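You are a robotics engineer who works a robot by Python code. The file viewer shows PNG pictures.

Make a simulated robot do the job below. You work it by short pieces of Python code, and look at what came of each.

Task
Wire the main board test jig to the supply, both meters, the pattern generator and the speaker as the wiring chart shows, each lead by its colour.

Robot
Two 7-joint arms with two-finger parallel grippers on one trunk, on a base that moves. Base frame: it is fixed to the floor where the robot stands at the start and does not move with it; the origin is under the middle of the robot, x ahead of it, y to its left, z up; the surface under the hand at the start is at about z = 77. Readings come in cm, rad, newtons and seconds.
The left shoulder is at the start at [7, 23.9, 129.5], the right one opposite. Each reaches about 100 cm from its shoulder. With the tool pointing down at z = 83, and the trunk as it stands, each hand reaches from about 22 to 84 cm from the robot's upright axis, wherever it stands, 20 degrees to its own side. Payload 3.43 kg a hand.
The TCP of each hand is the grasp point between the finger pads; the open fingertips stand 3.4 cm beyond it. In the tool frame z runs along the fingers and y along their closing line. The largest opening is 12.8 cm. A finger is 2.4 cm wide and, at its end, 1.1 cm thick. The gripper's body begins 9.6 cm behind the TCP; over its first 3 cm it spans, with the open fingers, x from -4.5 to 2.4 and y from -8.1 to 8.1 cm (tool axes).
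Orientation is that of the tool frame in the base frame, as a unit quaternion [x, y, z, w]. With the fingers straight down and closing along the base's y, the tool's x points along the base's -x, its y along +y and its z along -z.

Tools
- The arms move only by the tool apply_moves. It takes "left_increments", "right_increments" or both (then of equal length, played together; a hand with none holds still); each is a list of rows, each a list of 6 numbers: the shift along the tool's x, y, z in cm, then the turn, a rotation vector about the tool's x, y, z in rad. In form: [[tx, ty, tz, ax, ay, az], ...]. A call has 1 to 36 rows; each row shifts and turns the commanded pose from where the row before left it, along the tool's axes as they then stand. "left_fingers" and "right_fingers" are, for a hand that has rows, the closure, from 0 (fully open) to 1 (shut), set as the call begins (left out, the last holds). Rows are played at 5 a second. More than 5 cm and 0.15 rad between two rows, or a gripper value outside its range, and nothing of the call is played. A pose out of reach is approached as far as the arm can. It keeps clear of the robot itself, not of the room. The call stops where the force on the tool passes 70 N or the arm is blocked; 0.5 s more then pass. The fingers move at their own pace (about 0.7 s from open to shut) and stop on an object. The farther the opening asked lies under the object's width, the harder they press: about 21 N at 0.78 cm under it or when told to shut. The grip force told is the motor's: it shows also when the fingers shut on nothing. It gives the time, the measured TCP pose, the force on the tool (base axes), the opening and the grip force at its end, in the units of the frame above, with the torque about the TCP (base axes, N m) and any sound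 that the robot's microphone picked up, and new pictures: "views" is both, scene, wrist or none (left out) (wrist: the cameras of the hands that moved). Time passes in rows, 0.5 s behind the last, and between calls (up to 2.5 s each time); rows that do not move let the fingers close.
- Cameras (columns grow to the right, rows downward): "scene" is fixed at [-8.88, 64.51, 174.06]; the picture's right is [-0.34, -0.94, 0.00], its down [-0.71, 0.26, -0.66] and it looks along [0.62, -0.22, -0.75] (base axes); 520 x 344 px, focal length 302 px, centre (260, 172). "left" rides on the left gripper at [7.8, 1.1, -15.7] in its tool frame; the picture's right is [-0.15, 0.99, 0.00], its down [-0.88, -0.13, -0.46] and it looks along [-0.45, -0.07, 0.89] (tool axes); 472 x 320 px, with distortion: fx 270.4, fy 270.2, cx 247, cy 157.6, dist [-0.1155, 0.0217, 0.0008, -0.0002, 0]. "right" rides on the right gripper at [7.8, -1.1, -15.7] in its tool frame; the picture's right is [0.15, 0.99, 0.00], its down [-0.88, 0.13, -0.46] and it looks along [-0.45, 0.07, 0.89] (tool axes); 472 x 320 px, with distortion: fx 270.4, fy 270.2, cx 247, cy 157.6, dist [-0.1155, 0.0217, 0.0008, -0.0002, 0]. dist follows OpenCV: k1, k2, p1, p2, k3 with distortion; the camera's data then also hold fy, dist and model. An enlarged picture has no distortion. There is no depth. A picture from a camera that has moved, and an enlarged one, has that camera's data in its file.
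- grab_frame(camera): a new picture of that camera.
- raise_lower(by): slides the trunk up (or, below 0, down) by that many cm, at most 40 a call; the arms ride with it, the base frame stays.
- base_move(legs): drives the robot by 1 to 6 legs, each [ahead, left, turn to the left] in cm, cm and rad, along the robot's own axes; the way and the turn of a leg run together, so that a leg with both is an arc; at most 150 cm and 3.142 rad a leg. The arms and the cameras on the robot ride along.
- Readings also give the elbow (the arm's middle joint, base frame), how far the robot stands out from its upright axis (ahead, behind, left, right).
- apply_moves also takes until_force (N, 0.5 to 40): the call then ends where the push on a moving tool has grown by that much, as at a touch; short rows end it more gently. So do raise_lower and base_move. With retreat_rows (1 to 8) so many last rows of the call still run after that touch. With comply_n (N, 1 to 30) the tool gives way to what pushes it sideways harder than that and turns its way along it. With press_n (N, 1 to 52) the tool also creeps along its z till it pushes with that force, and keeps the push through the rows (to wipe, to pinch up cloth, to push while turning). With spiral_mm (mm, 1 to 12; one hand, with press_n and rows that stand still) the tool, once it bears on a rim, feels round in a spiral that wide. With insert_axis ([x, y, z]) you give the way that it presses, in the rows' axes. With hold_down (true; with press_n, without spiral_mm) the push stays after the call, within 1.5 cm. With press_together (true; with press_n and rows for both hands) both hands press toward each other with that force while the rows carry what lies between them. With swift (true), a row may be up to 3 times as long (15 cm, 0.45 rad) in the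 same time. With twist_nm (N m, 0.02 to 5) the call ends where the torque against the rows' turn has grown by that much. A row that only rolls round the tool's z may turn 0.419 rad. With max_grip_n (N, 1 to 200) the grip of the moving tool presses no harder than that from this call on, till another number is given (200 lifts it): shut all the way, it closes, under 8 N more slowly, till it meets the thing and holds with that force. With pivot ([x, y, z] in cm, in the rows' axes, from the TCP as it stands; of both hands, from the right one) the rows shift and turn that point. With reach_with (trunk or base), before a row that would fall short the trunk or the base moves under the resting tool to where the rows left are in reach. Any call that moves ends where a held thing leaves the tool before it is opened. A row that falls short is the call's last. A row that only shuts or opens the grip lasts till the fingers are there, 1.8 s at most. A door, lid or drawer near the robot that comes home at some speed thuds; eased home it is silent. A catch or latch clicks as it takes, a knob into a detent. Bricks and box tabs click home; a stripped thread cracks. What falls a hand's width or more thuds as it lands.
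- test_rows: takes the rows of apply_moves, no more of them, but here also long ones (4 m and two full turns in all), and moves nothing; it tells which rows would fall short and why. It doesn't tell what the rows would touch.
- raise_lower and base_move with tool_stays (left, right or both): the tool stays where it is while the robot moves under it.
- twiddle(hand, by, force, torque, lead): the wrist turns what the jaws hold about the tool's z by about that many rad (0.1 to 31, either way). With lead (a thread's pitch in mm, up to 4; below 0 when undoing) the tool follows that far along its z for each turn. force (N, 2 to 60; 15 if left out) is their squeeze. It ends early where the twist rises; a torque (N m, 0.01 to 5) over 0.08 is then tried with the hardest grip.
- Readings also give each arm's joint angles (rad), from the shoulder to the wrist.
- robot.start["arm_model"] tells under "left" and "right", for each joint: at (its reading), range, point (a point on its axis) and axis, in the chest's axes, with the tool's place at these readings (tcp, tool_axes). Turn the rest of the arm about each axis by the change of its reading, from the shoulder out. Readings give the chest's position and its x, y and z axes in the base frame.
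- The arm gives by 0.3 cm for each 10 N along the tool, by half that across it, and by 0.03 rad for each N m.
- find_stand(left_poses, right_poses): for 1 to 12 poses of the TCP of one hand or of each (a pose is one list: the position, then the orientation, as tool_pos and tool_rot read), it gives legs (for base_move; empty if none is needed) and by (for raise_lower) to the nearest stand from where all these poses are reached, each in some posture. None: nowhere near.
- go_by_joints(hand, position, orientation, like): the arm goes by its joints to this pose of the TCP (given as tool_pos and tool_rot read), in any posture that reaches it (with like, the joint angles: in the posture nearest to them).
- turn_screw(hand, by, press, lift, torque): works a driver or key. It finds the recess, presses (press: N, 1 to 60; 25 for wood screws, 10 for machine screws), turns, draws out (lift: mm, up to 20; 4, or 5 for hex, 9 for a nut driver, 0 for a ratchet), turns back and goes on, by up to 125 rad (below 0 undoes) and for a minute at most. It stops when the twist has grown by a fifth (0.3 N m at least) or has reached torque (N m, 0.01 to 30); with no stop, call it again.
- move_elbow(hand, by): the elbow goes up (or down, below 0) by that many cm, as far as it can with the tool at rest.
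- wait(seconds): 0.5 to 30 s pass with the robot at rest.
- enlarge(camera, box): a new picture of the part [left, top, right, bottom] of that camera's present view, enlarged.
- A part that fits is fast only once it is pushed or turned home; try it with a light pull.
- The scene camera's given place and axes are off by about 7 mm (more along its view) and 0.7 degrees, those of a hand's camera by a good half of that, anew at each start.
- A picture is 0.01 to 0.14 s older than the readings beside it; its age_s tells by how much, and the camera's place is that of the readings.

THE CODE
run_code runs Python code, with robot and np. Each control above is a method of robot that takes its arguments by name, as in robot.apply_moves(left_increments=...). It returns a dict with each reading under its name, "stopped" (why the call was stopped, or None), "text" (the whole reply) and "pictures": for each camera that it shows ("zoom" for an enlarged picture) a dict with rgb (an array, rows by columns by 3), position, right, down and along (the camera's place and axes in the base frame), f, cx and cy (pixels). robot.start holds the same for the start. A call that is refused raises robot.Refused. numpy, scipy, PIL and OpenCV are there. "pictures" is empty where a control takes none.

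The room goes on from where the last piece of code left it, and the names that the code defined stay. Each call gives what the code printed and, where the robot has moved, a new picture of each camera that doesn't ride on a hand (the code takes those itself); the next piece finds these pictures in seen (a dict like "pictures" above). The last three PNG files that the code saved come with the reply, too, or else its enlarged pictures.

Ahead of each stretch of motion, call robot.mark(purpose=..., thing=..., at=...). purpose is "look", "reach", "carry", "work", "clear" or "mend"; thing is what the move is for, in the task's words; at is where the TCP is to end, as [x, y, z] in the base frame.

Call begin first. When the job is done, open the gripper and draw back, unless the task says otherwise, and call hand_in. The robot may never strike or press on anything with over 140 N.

Request:
begin()

```text
The code runs in /workdir/runs/start0.
time_s: 0.0
left_tool_pos: [44.91, 59.63, 104.31]
left_tool_rot: [0.0, 1.0, -0.001, -0.001]
left_force: [-0.2, 0.3, -0.1]
left_torque: [0.01, -0.03, -0.01]
left_finger_gap: 12.82
left_gripper_force: 0.0
left_joint angles: [1.304, 0.003, 1.332, 1.857, 1.773, 1.871, 1.344]
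left_elbow: [48.57, 27.37, 119.03]
right_tool_pos: [66.05, 6.32, 104.43]
right_tool_rot: [0.0, 1.0, 0.0, 0.0]
right_force: [-0.6, 0.2, -0.5]
right_torque: [0.01, 0.0, -0.01]
right_finger_gap: 12.79
right_gripper_force: 0.0
right_joint angles: [1.513, 0.073, -1.501, 1.265, -1.649, 1.614, -1.953]
right_elbow: [49.77, -23.76, 127.11]
trunk travel left (down, up): [-77.5, 16.5]
robot x, y, heading: [0.31, -0.12, 0.002]
stands out: [71.1, 29.9, 67.8, 31.0]
chest position: [0.64, 0.25, 129.47]
chest axes: [[1.0, 0.0, -0.0047], [0.0, 1.0, -0.0013], [0.0047, 0.0013, 1.0]]
at 0 s; pictures: scene
```

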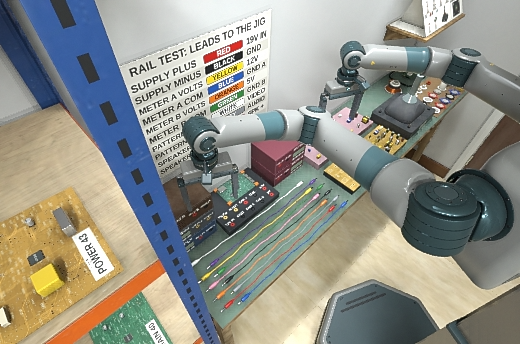

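```python
import numpy as np, cv2
from PIL import Image
print(robot.start.keys())
print(robot.start['arm_model'])
def save(p,name,scale=1):
    im=Image.fromarray(p['rgb'])
    if scale!=1: im=im.resize((int(im.width*scale),int(im.height*scale)),Image.LANCZOS)
    im.save(name)
rl=robot.grab_frame(camera='left'); rr=robot.grab_frame(camera='right')
print(rl['text'])
print({k:v for k,v in rl['pictures']['left'].items() if k!='rgb'})
save(rl['pictures']['left'],'l.png',2);save(rr['pictures']['right'],'r.png',2)
z=robot.enlarge(camera='scene',box=[115,0,295,190])
print({k:(v if k!='rgb' else v.shape) for k,v in z['pictures']['zoom'].items()})
save(z['pictures']['zoom'],'z.png')
```

```text
dict_keys(['stopped', 'text', 'time_s', 'left_tool_pos', 'left_tool_rot', 'left_force', 'left_torque', 'left_finger_gap', 'left_gripper_force', 'left_joint angles', 'left_elbow', 'right_tool_pos', 'right_tool_rot', 'right_force', 'right_torque', 'right_finger_gap', 'right_gripper_force', 'right_joint angles', 'right_elbow', 'trunk travel left (down, up)', 'robot x, y, heading', 'stands out', 'chest position', 'chest axes', 'pictures', 'arm_model'])
{'left': {'at': [1.30306, 0.00332, 1.33151, 1.85773, 1.77378, 1.87082, 1.34408], 'range': [[-1.15192, 2.96706], [-0.40143, 2.56563], [-2.56563, 2.56563], [0.03491, 2.51327], [-2.86234, 2.86234], [-2.00713, 2.00713], [-3.00197, 3.00197]], 'point': [[6.38, 16.16, 0.09], [6.38, 23.77, 0.1], [18.79, 23.82, -3.24], [47.94, 27.1, -10.29], [48.68, 38.03, -7.71], [43.71, 59.33, -0.95], [43.76, 59.34, -6.45]], 'axis': [[0.0, -1.0, -0.0013], [0.26, -0.0013, 0.9656], [-0.9656, -0.0037, 0.26], [0.2534, -0.2382, 0.9376], [0.2172, -0.9304, -0.2951], [-0.9744, -0.2247, -0.0088], [-0.0086, -0.0016, 1.0]], 'slides': [False, False, False, False, False, False, False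], 'tcp': [43.91, 59.37, -24.55], 'tool_axes': [[-1.0, 0.0001, -0.0086], [0.0001, 1.0, 0.0016], [0.0086, 0.0016, -1.0]]}, 'right': {'at': [1.5125, 0.07261, -1.50116, 1.26501, -1.64934, 1.61426, -1.95267], 'range': [[-1.15192, 2.96706], [-0.40143, 2.56563], [-2.56563, 2.56563], [0.03491, 2.51327], [-2.86234, 2.86234], [-2.00713, 2.00713], [-3.00197, 3.00197]], 'point': [[6.39, -16.5, 0.05], [6.39, -24.11, 0.04], [19.19, -25.04, -0.65], [49.3, -23.97, -2.04], [56.33, -15.19, -1.76], [64.85, 6.03, -0.66], [64.9, 6.04, -6.16]], 'axis': [[0.0, -1.0, -0.0013], [-0.0536, 0.0013, -0.9986], [0.9959, -0.0724, -0.0535], [0.0484, -0.0707, 0.9963], [0.3722, 0.9269, 0.0477], [-0.9278, 0.373, -0.0072], [0.0083, 0.0013, -1.0]], 'slides': [False, False, False, False, False, False, False], 'tcp': [65.05, 6.06, -24.26], 'tool_axes': [[-1.0, 0.0004, -0.0083], [0.0004, 1.0, 0.0013], [0.0083, 0.0013, -1.0]]}}
taken
{'position': array([ 37.15,  60.81, 120.1 ]), 'right': array([ 0.1473,  0.9891, -0.0023]), 'down': array([ 0.8804, -0.13  ,  0.4561]), 'along': array([ 0.4508, -0.0692, -0.89  ]), 'f': 270.4, 'cx': 247.0, 'cy': 157.6, 'fy': 270.2, 'dist': array([-0.1155,  0.0217,  0.0008, -0.0002,  0.    ]), 'model': 'radial', 'age_s': 0.023}
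{'position': array([ -8.88,  64.51, 174.06]), 'right': array([-0.3387, -0.9409,  0.    ]), 'down': array([-0.7093,  0.2553, -0.657 ]), 'along': array([ 0.6182, -0.2225, -0.7539]), 'f': 546.7, 'cx': 359.6, 'cy': 311.4, 'age_s': 0.041, 'rgb': (344, 520, 3)}
at 0 s; pictures: l.png, r.png, z.png
```

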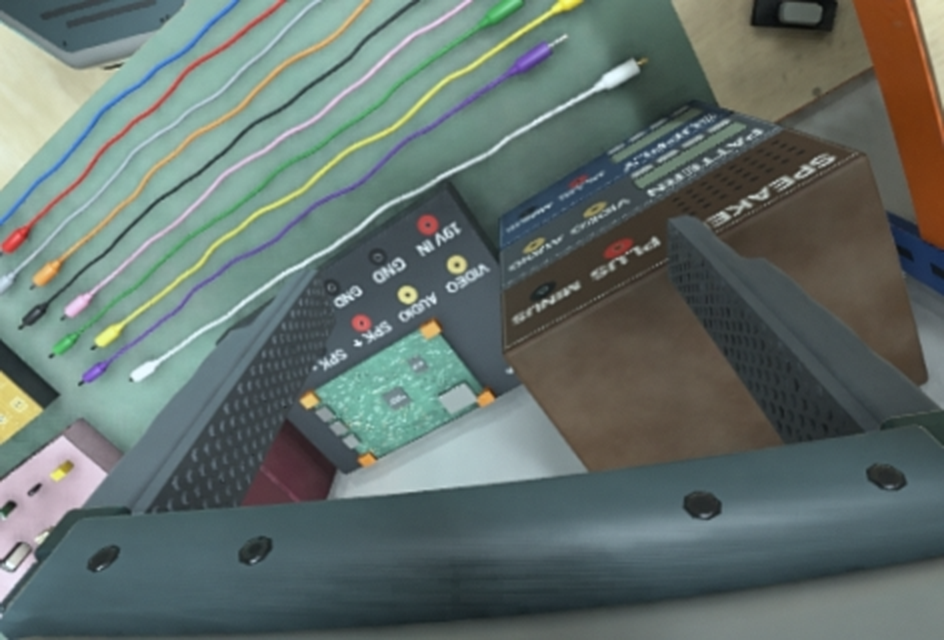

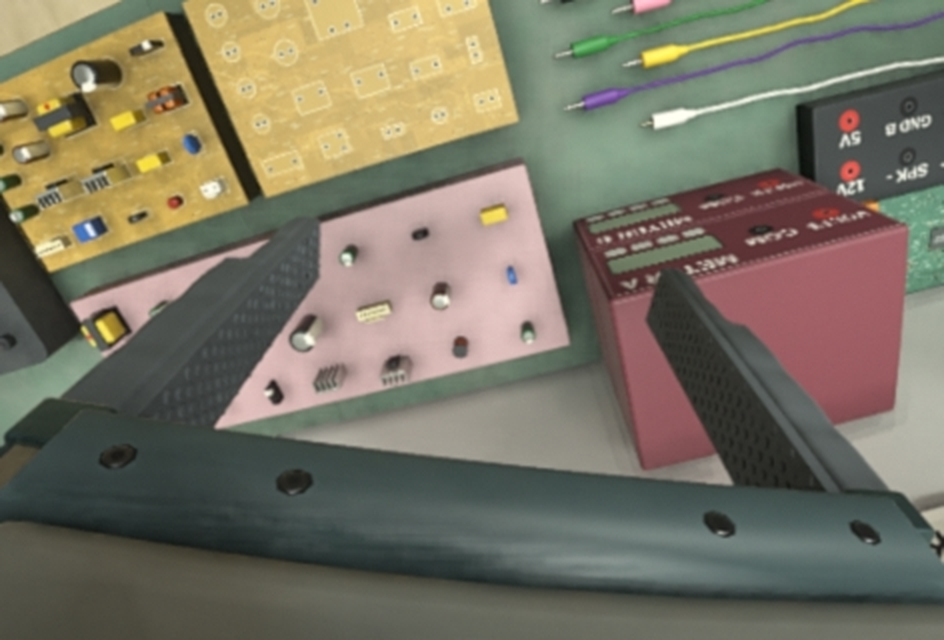

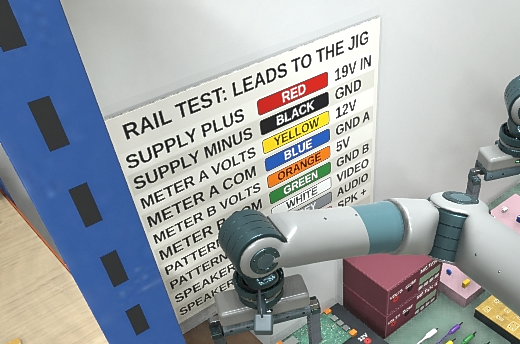

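```python
def zoom(cam,box,name,scale=2):
    z=robot.enlarge(camera=cam,box=box)['pictures']['zoom']
    save(z,name,scale); return z
z1=zoom('scene',[160,140,310,240],'z1.png')
z2=zoom('scene',[170,165,370,320],'z2.png')
z3=zoom('scene',[140,70,280,180],'z3.png')
```

```text
at 0 s; pictures: z1.png, z2.png, z3.png
```

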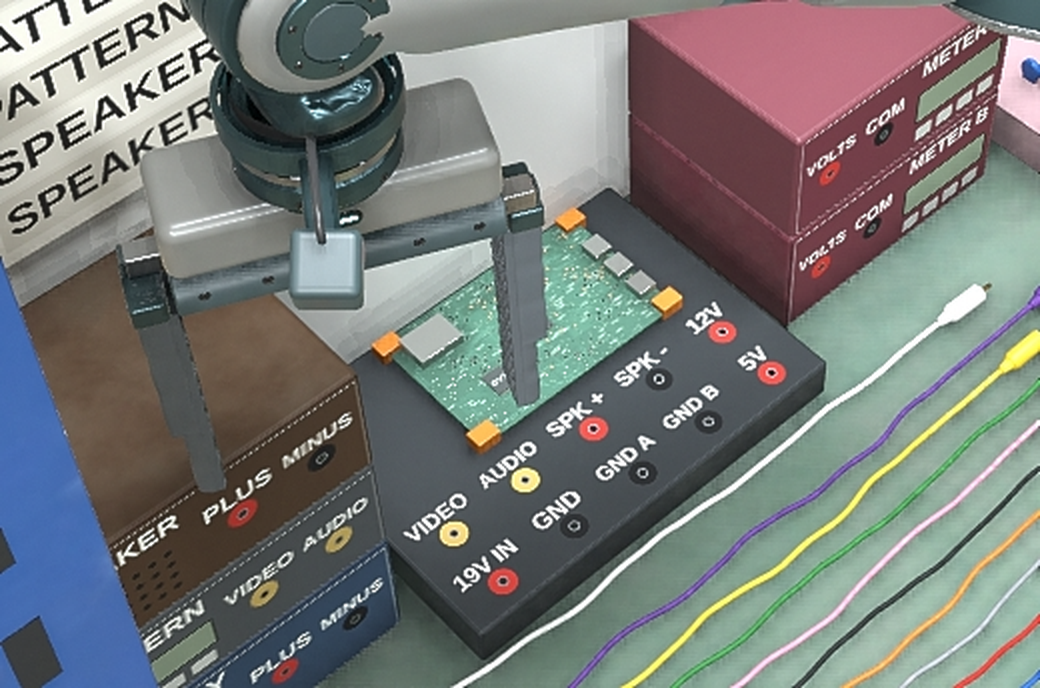

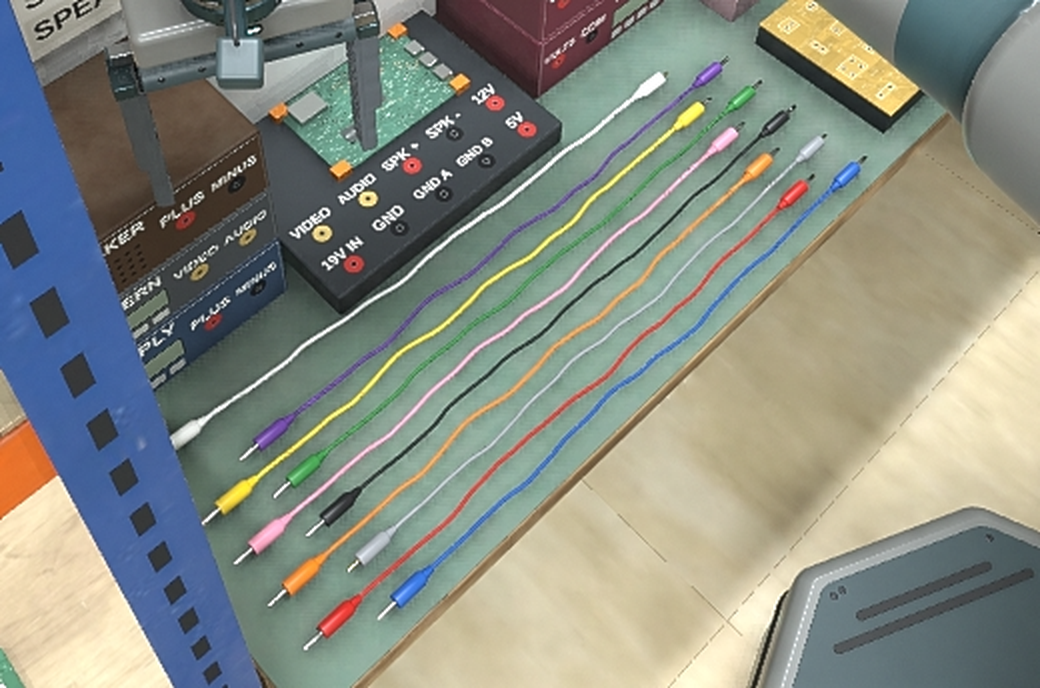

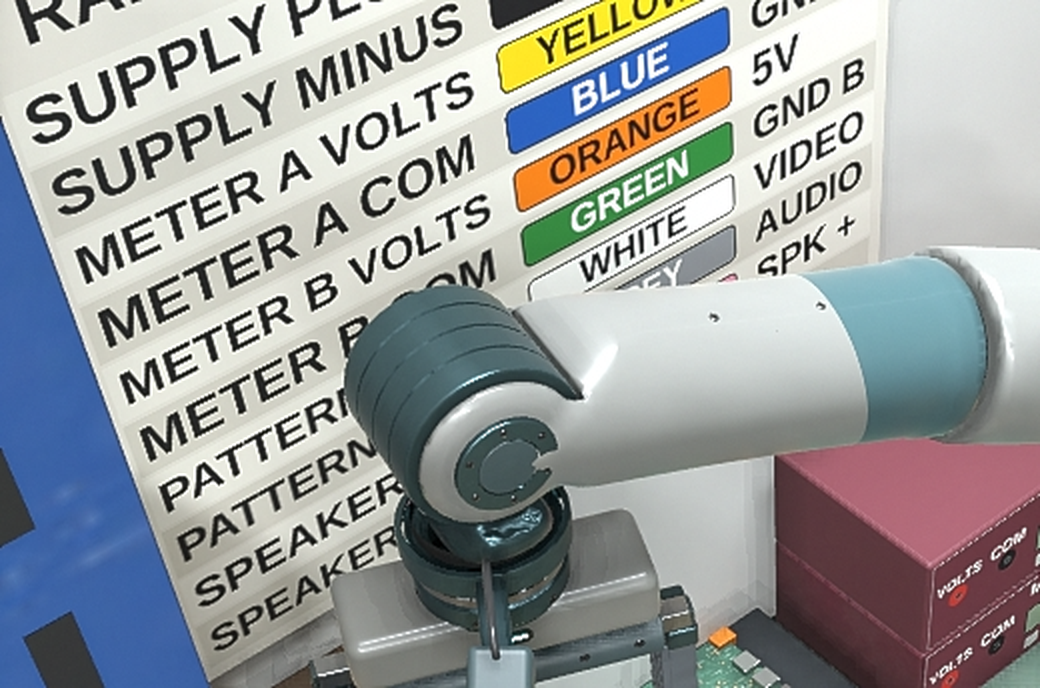

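```python
def ray(p,u,v):
    if 'dist' in p and p.get('dist') is not None and np.any(p['dist']):
        K=np.array([[p['f'],0,p['cx']],[0,p.get('fy',p['f']),p['cy']],[0,0,1]])
        x,y=cv2.undistortPointsIter(np.array([[[u,v]]],float),K,np.array(p['dist'],float),None,None,(3,100,1e-9))[0,0]
    else:
        x=(u-p['cx'])/p['f']; y=(v-p['cy'])/p.get('fy',p['f'])
    d=np.array(p['along'])+x*np.array(p['right'])+y*np.array(p['down'])
    return np.array(p['position'],float),d/np.linalg.norm(d)
def onz(p,u,v,z):
    o,d=ray(p,u,v); return o+d*(z-o[2])/d[2]
def proj(p,X):
    X=np.array(X,float)-p['position']
    c=np.array([X@p['right'],X@p['down'],X@p['along']])
    x,y=c[0]/c[2],c[1]/c[2]
    if 'dist' in p and p.get('dist') is not None:
        k1,k2,p1,p2,k3=p['dist']; r2=x*x+y*y; f=1+k1*r2+k2*r2*r2+k3*r2**3
        x,y=x*f+2*p1*x*y+p2*(r2+2*x*x), y*f+p1*(r2+2*y*y)+2*p2*x*y
    return np.array([p['cx']+p['f']*x,p['cy']+p.get('fy',p['f'])*y])
def tri(rays):
    A=np.zeros((3,3));b=np.zeros(3)
    for o,d in rays:
        M=np.eye(3)-np.outer(d,d);A+=M;b+=M@o
    X=np.linalg.solve(A,b)
    return X,[np.linalg.norm(np.cross(X-o,d)) for o,d in rays]
def R2(p,u,v,s=2): return ray(p,(u+.5)/s-.5,(v+.5)/s-.5)
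L0=rl['pictures']['left'];R0=rr['pictures']['right']
np.set_printoptions(precision=2,suppress=True,linewidth=160)
pts={'19V':[(z1,502,581),(L0,427,225)],'GND':[(z1,573,524),(L0,377,257)],'GNDA':[(z1,642,472),(L0,332,288)],'VIDEO':[(z1,453,533),(L0,457,264)],'AUDIO':[(z1,525,479),(L0,407,294)],'SPK+':[(z1,593,428),(L0,361,323)],
'5V':[(z1,771,372),(R0,849,121)],'12V':[(z1,722,331),(R0,850,171)],'GNDB':[(z1,708,421),(R0,909,106)],'SPK-':[(z1,658,378),(R0,908,156)],
'spk+':[(z1,242,513),(L0,619,247)],'spk-':[(z1,321,457),(L0,543,291)],'pv':[(z1,264,594),(L0,595,210)],'pa':[(z1,339,539),(L0,534,245)],'s+':[(z1,285,671),(L0,578,182)],
'AV':[(z1,829,173),(R0,826,213)],'AC':[(z1,884,133),(R0,761,230)],'BV':[(z1,820,266),(R0,768,185)],'BC':[(z1,872,227),(R0,714,198)],
'whiteR':[(z2,650,87),(R0,672,118),(L0,143,371)],'purR':[(z2,708,74),(R0,600,99),(L0,95,372)],'yelR':[(z2,689,115),(R0,661,56),(L0,108,335)],'purL':[(z2,271,433),(L0,531,59)],'whiteL':[(z2,186,434),(L0,621,73)]}
for k,v in pts.items():
    X,e=tri([R2(*a) for a in v]); print(k,X,np.round(e,2))
for uv in [(360,685),(940,120)]:
    print(onz(z2,uv[0]/2,uv[1]/2,77))
```

```text
19V [49.21 53.92 78.55] [0.48 0.48]
GND [50.83 49.52 79.51] [0.46 0.46]
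GNDA [52.93 44.99 79.35] [0.43 0.43]
VIDEO [52.89 55.64 78.59] [0.41 0.41]
AUDIO [54.4  51.16 79.57] [0.4 0.4]
SPK+ [56.17 46.77 80.02] [0.4 0.4]
5V [58.72 35.05 75.81] [0.26 0.26]
12V [62.6  36.76 75.85] [0.2 0.2]
GNDB [56.51 39.8  75.99] [0.28 0.28]
SPK- [60.38 41.53 76.03] [0.27 0.27]
spk+ [48.04 66.08 92.53] [0.14 0.14]
spk- [50.28 61.81 92.01] [0.22 0.22]
pv [48.05 66.07 85.32] [0.24 0.24]
pa [49.77 61.82 85.6 ] [0.28 0.28]
s+ [47.88 66.06 78.02] [0.33 0.33]
AV [64.74 29.55 85.12] [0.08 0.08]
AC [66.71 25.27 85.04] [0.03 0.03]
BV [64.98 29.52 76.34] [0.15 0.15]
BC [66.88 25.25 76.26] [0.15 0.15]
whiteR [61.04 20.73 74.47] [1.11 0.36 0.9 ]
purR [60.65 14.65 74.22] [1.12 0.43 0.82]
yelR [56.57 18.68 74.42] [1.09 0.41 0.84]
purL [38.44 63.82 75.57] [0.49 0.49]
whiteL [40.36 70.25 75.97] [0.24 0.24]
[18.34 63.   77.  ]
[46.34 -0.18 77.  ]
at 0 s; pictures: none, as the robot has not moved
```

```python
a=zoom('right',[260,0,400,92],'a.png')
b=zoom('left',[220,0,340,80],'b.png')
c=zoom('scene',[170,160,257,218],'c.png')
```

```text
at 0 s; pictures: a.png, b.png, c.png
```

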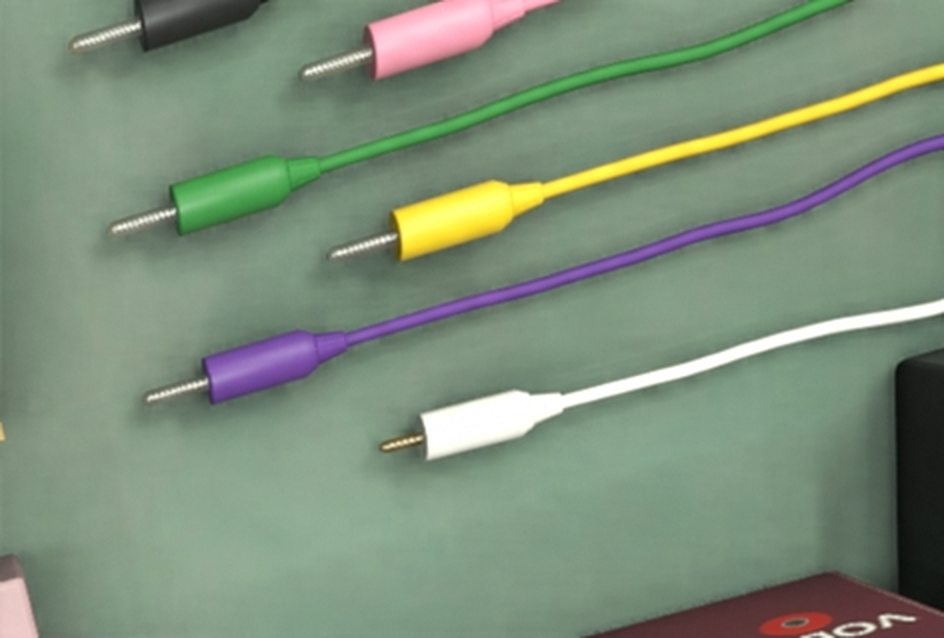

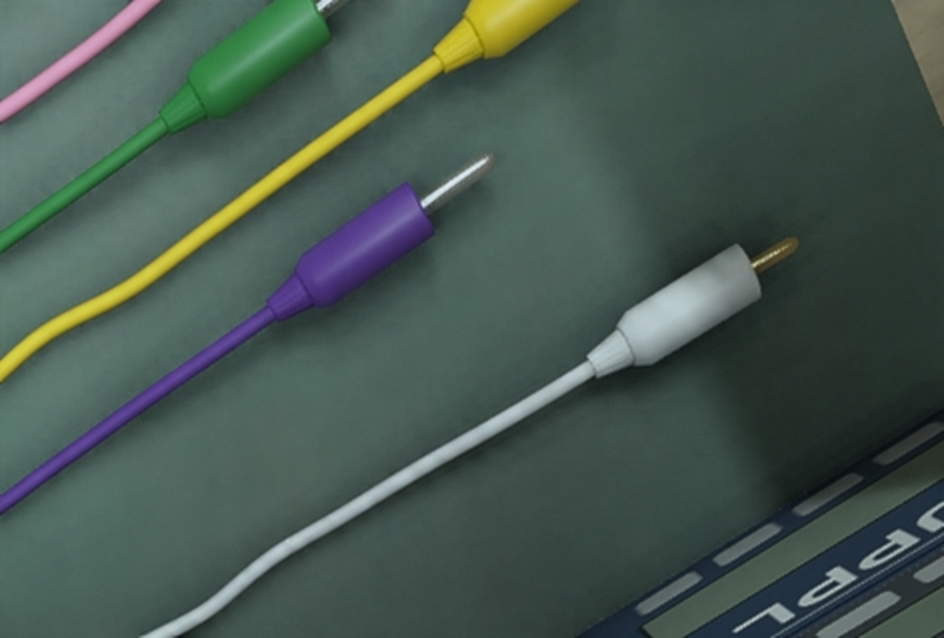

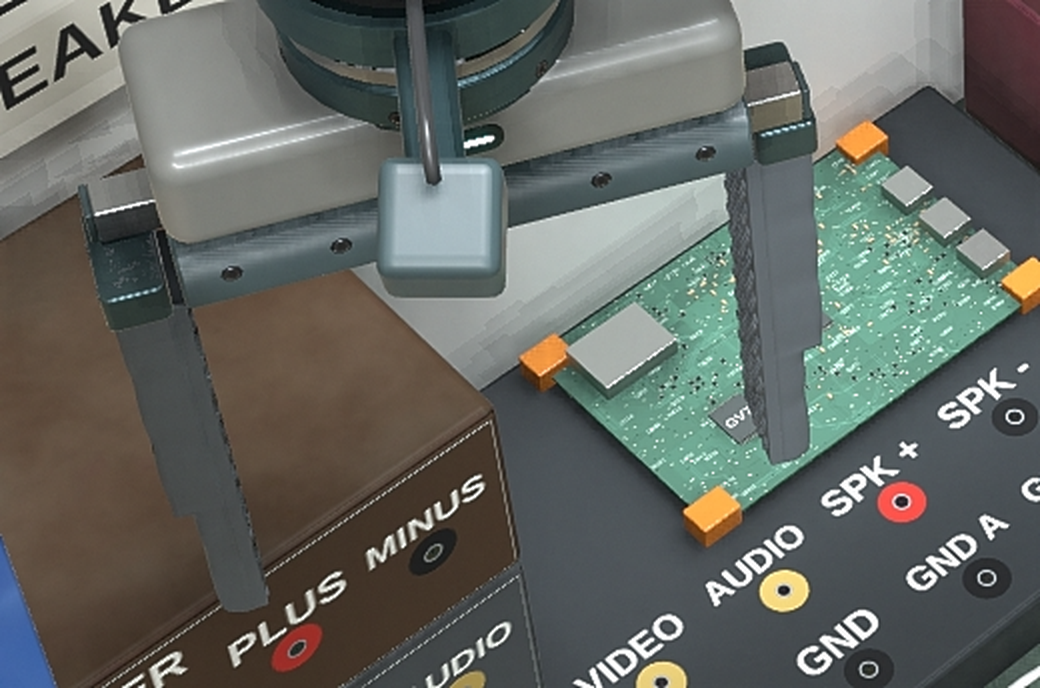

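```python
a2=zoom('scene',[305,70,392,128],'a.png')
b2=zoom('left',[60,90,260,260],'b.png')
s0=robot.grab_frame(camera='scene')['pictures']['scene']; save(s0,'c.png',2)
```

```text
at 0 s; pictures: a.png, b.png, c.png
```

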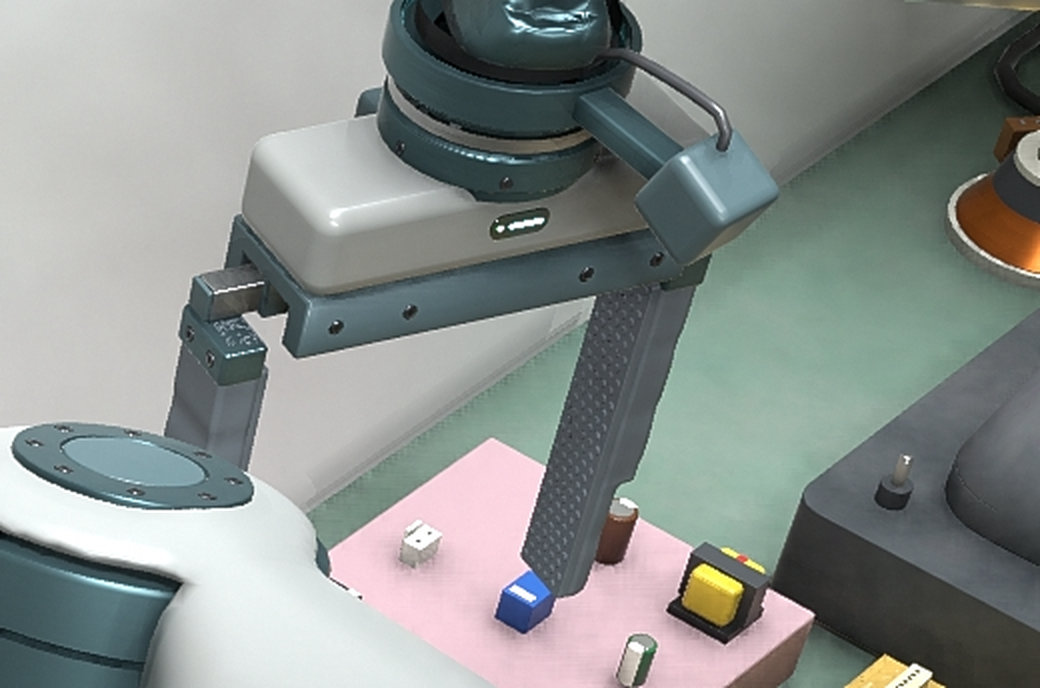

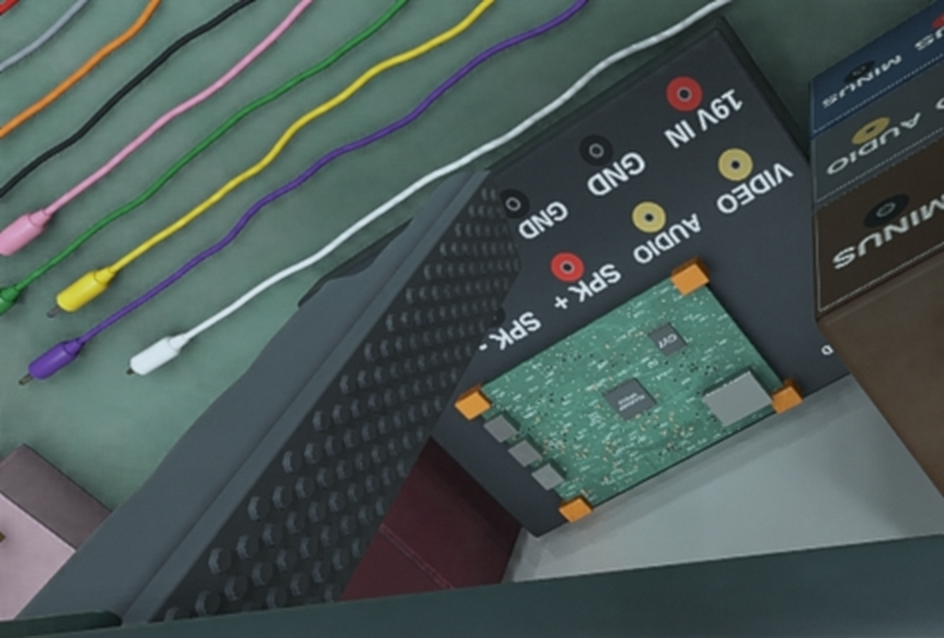

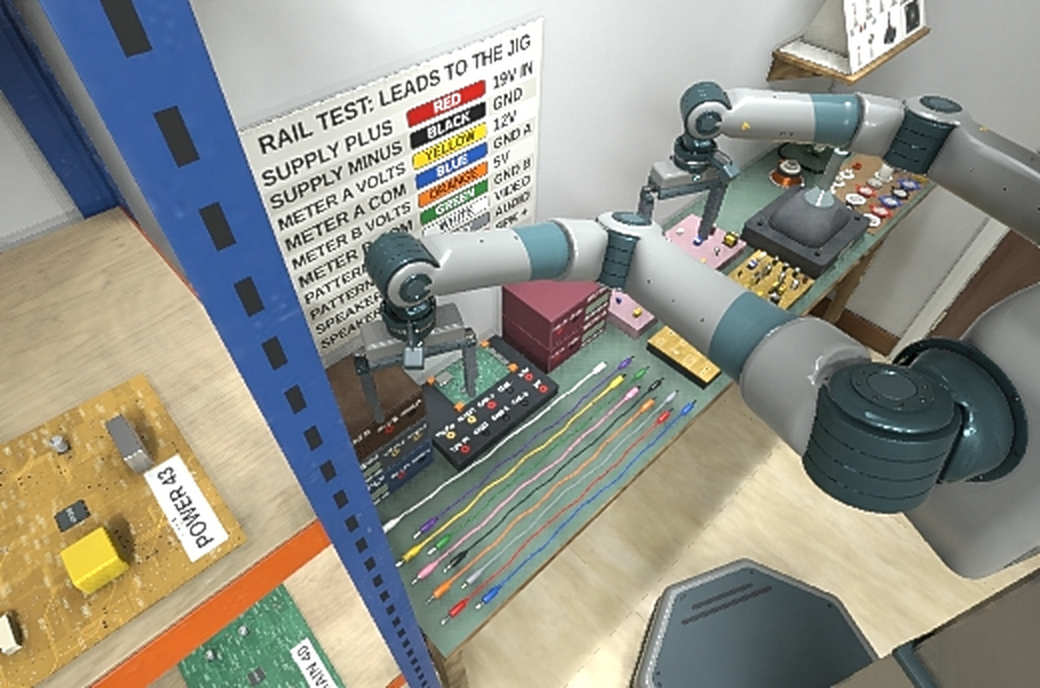

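```python
import pickle, time
from scipy.spatial.transform import Rotation as Rot
from scipy.optimize import least_squares
def enl(cam,box):
    return robot.enlarge(camera=cam,box=[int(round(x)) for x in box])['pictures']['zoom']
def tiles(cam,box,mag=6):
    W,H=(520,344) if cam=='scene' else (472,320)
    w,h=W/mag,H/mag
    nx=max(1,int(np.ceil((box[2]-box[0]-w)/(w*0.85)))+1); ny=max(1,int(np.ceil((box[3]-box[1]-h)/(h*0.85)))+1)
    out=[]
    for y in np.linspace(box[1],max(box[1],box[3]-h),ny):
        for x in np.linspace(box[0],max(box[0],box[2]-w),nx):
            x=min(max(x,0),W-w);y=min(max(y,0),H-h)
            out.append(enl(cam,[x,y,x+w,y+h]))
    return out
def projN(p,X):
    X=X-p['position']
    c0,c1,c2=X@p['right'],X@p['down'],X@p['along']
    c2=np.where(c2>1e-3,c2,1e-3)
    x,y=c0/c2,c1/c2
    if p.get('dist') is not None:
        k1,k2,p1,p2,k3=p['dist']; r2=np.minimum(x*x+y*y,4); f=1+k1*r2+k2*r2*r2+k3*r2**3
        x,y=x*f+2*p1*x*y+p2*(r2+2*x*x), y*f+p1*(r2+2*y*y)+2*p2*x*y
    return p['cx']+p['f']*x,p['cy']+p.get('fy',p['f'])*y
def ortho(pics,O,e1,e2,ext,res,off=0.0):
    # ext=(a0,a1,b0,b1): columns along e1, rows along e2
    A,B=np.meshgrid(np.arange(ext[0],ext[1],res),np.arange(ext[2],ext[3],res))
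    X=np.array(O)+A[...,None]*np.array(e1)+B[...,None]*np.array(e2)
    acc=np.zeros(A.shape+(3,));ws=np.zeros(A.shape)
    for p in pics:
        u,v=projN(p,X); u=u+off; v=v+off; H,W=p['rgb'].shape[:2]
        w=np.clip(np.minimum(np.minimum(u,W-1-u),np.minimum(v,H-1-v)),0,30)**2*p['f']**2
        if w.max()<=0: continue
        im=cv2.remap(p['rgb'],u.astype(np.float32),v.astype(np.float32),cv2.INTER_CUBIC)
        acc+=im*w[...,None];ws+=w
    return (acc/np.maximum(ws,1e-9)[...,None]).clip(0,255).astype(np.uint8)
t=time.time()
TS0=tiles('scene',[165,135,365,325]); print(len(TS0),time.time()-t)
TL0=tiles('left',[0,0,350,240],4); print(len(TL0),time.time()-t)
TR0=tiles('right',[255,0,472,140],4); print(len(TR0),time.time()-t)
print({k:v for k,v in TL0[0].items() if k!='rgb'})
print({k:v for k,v in TS0[0].items() if k!='rgb'})
ang=np.radians(24.5); W_=np.array([np.cos(ang),np.sin(ang),0]);U_=np.array([np.sin(ang),-np.cos(ang),0]);Z_=np.array([0,0,1.])
for n,T in (('a',TS0),('b',TL0),('c',TR0)):
    Image.fromarray(ortho(T,[0,0,74.5],U_,-W_,(-58,20,-85,-40),0.065)).save(n+'.png')
```

```text
12 8.948480367660522
16 19.02178645133972
4 21.656108856201172
{'position': array([ 37.15,  60.81, 120.1 ]), 'right': array([ 0.15,  0.99, -0.  ]), 'down': array([ 0.88, -0.13,  0.46]), 'along': array([ 0.45, -0.07, -0.89]), 'f': 856.5, 'cx': 895.9, 'cy': 573.8, 'age_s': 0.023}
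{'position': array([ -8.88,  64.51, 174.06]), 'right': array([-0.34, -0.94,  0.  ]), 'down': array([-0.71,  0.26, -0.66]), 'along': array([ 0.62, -0.22, -0.75]), 'f': 1804.8, 'cx': 567.8, 'cy': 222.8, 'age_s': 0.041}
at 0 s; pictures: a.png, b.png, c.png
```

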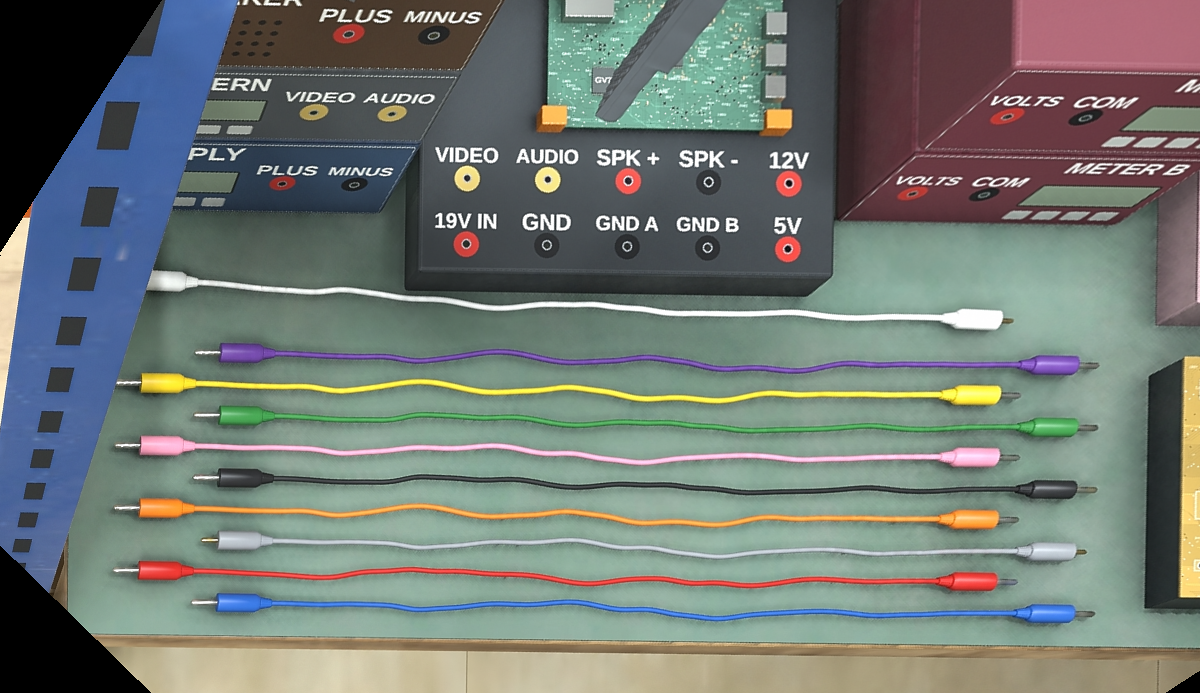

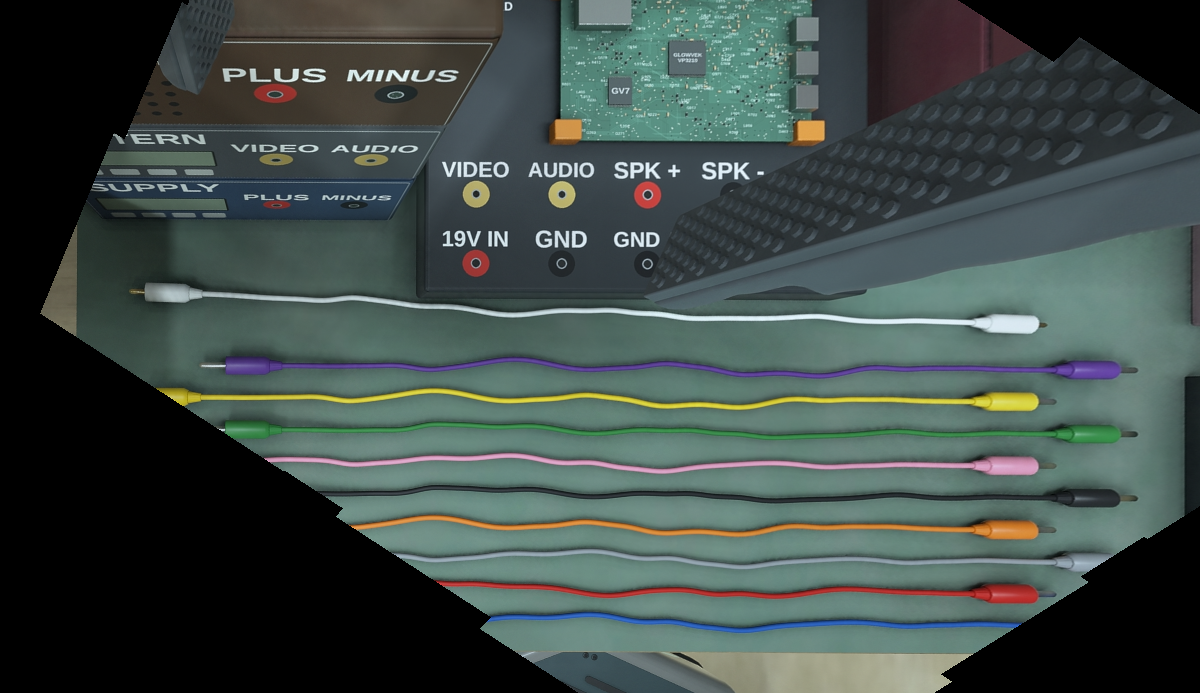

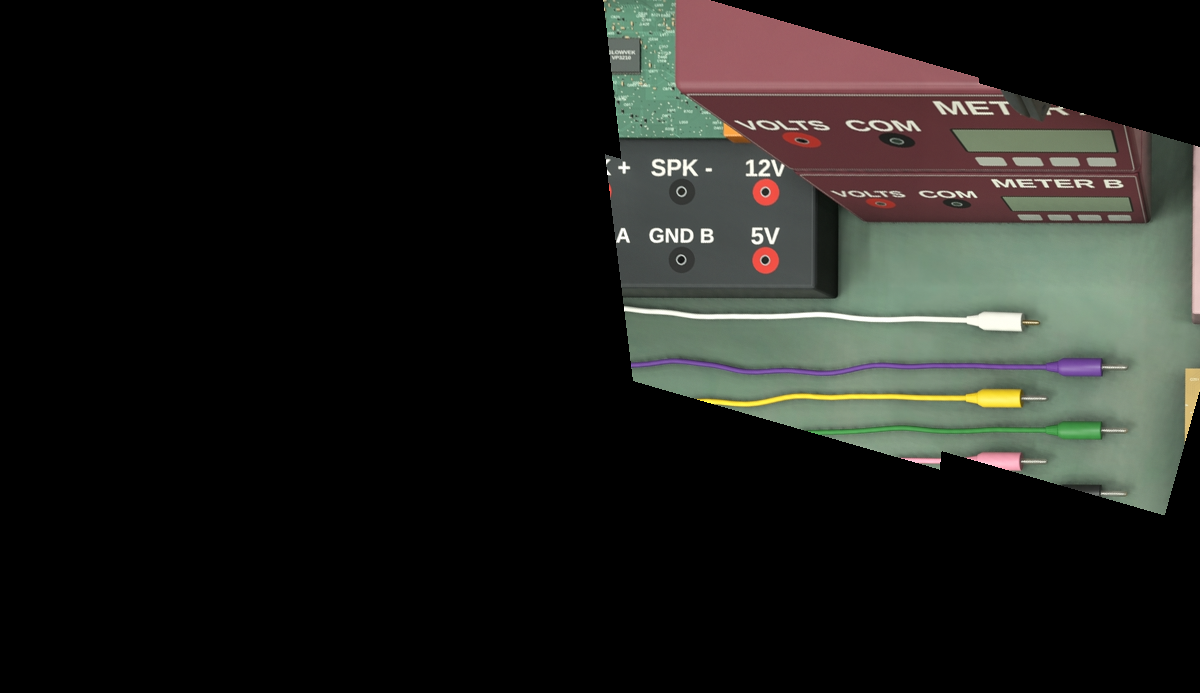

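```python
def opx(x,y,z=74.5,ext=(-58,-85),res=0.065):
    return (ext[0]+x*res)*U_+(ext[1]+y*res)*(-W_)+z*Z_
obs={'S':dict(J00=(466,244),J10=(546.5,245),J20=(627,246),J30=(707.5,247.5),J40=(788,248.5),J01=(467,178.5),J11=(547.5,180),J21=(628,181),J31=(708.5,182),J41=(789,183),
 L02=(348,34),L12=(433,35.5),L01=(313.5,112.5),L11=(392,113.5),L00=(282,183.5),L10=(354,184.5),M01=(1007,116.5),M11=(1086,118),M00=(912,193),M10=(985,194),
 Ppur=(1099,365),Pyel=(1020,395.5),Pgre=(1098,427.5),Ppin=(1019,457.5),Pbla=(1097,490),Pwhi=(1014,320.5),PpurL=(195,352.5),Pora=(1018,520),Pred=(1017,582)),
'L':dict(J00=(475.5,263),J10=(561.5,263.5),J20=(647,264),J01=(476,194),J11=(561.5,194.5),J21=(647.5,195),L02=(275,94),L12=(395.5,95),L01=(275.5,160),L11=(370.5,160.5),L00=(276.5,204.5),L10=(354,205),
 Ppur=(1138,370),Pyel=(1056,402),Pgre=(1138,434.5),Ppin=(1056,466),Pbla=(1138,498),Pwhi=(1048,325),PpurL=(201,366),Pora=(1056,530),Pred=(1056,594.5)),
'R':dict(J30=(681,259.5),J40=(765,260),J31=(681,191.5),J41=(765,192),M01=(802,141),M11=(896.5,141.5),M00=(880.5,203.5),M10=(957,204),
 Ppur=(1127,367.5),Pyel=(1046,398.5),Pgre=(1127,430.5),Ppin=(1046,461.5),Pbla=(1127,493),Pwhi=(1039,322.5))}
cpos={'S':TS0[0]['position'],'L':TL0[0]['position'],'R':TR0[0]['position']}
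Pn=[k for k in obs['S'] if k[0]=='P']
def model(x):
    a=x[0];w=np.array([np.cos(a),np.sin(a),0]);u=np.array([np.sin(a),-np.cos(a),0]);P={}
    for i in range(5):
        for j in range(2): P[f'J{i}{j}']=(x[1]+i*x[4])*u+(x[2]+j*x[5])*w+x[3]*Z_
    for i in range(2):
        for j in range(3): P[f'L{i}{j}']=(x[6]+i*x[9])*u+x[7]*w+(x[8]+j*x[10])*Z_
        for j in range(2): P[f'M{i}{j}']=(x[11]+i*x[9])*u+x[12]*w+(x[13]+j*x[14])*Z_
    for n,k in enumerate(Pn): P[k]=x[16+2*n]*u+x[17+2*n]*w+x[15]*Z_
    return P
x0=[ang,-27,67,77,5,4,-40,71,78,4.6,7,0,71,77,8,75]
for k in Pn: p=opx(*obs['S'][k]); x0+=[p@U_,p@W_]
n0=len(x0); x0=np.array(x0+[0]*18,float)
def res(x):
    P=model(x);r=[]
    for ci,c in enumerate('SLR'):
        dp=x[n0+6*ci:n0+6*ci+3];dr=x[n0+6*ci+3:n0+6*ci+6];Rm=Rot.from_rotvec(dr).as_matrix()
        for k,uv in obs[c].items():
            d=opx(*uv)-cpos[c];d=Rm@d/np.linalg.norm(d)
            r+=list(np.cross(P[k]-cpos[c]-dp,d)/0.04)
        s=1 if c=='S' else .55
        r+=list(dp/(0.55*s))+list(dr/(0.008*s))
    return np.array(r)
s=least_squares(res,x0,x_scale='jac');print(s.cost,np.degrees(s.x[0]));print(s.x[1:16]);print(s.x[16:n0]);
np.set_printoptions(precision=3);print(s.x[n0:].reshape(3,6))
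print(np.sqrt(np.diag(np.linalg.inv(s.jac.T@s.jac)))[:16])
BA0=s.x.copy()
```

```text
23.76128518771201 24.17754752035879
[-28.16  67.15  77.54   5.15   4.14 -40.12  70.41  78.38   4.57   7.4   -0.15  70.32  78.37   8.38  75.18]
[ 14.36  61.03   9.18  58.98  14.37  56.96   9.19  54.94  14.39  52.93   8.69  63.86 -44.91  61.03   9.19  50.88   9.19  46.82]
[[ 0.004  0.192  0.973 -0.014  0.004  0.004]
 [ 0.116 -0.37  -0.433  0.004 -0.002 -0.001]
 [-0.117  0.312  0.139  0.004  0.005  0.001]]
[0.003 0.29  0.247 0.353 0.028 0.029 0.303 0.258 0.37  0.032 0.064 0.306 0.246 0.348 0.072 0.359]
at 0 s; pictures: none, as the robot has not moved
```

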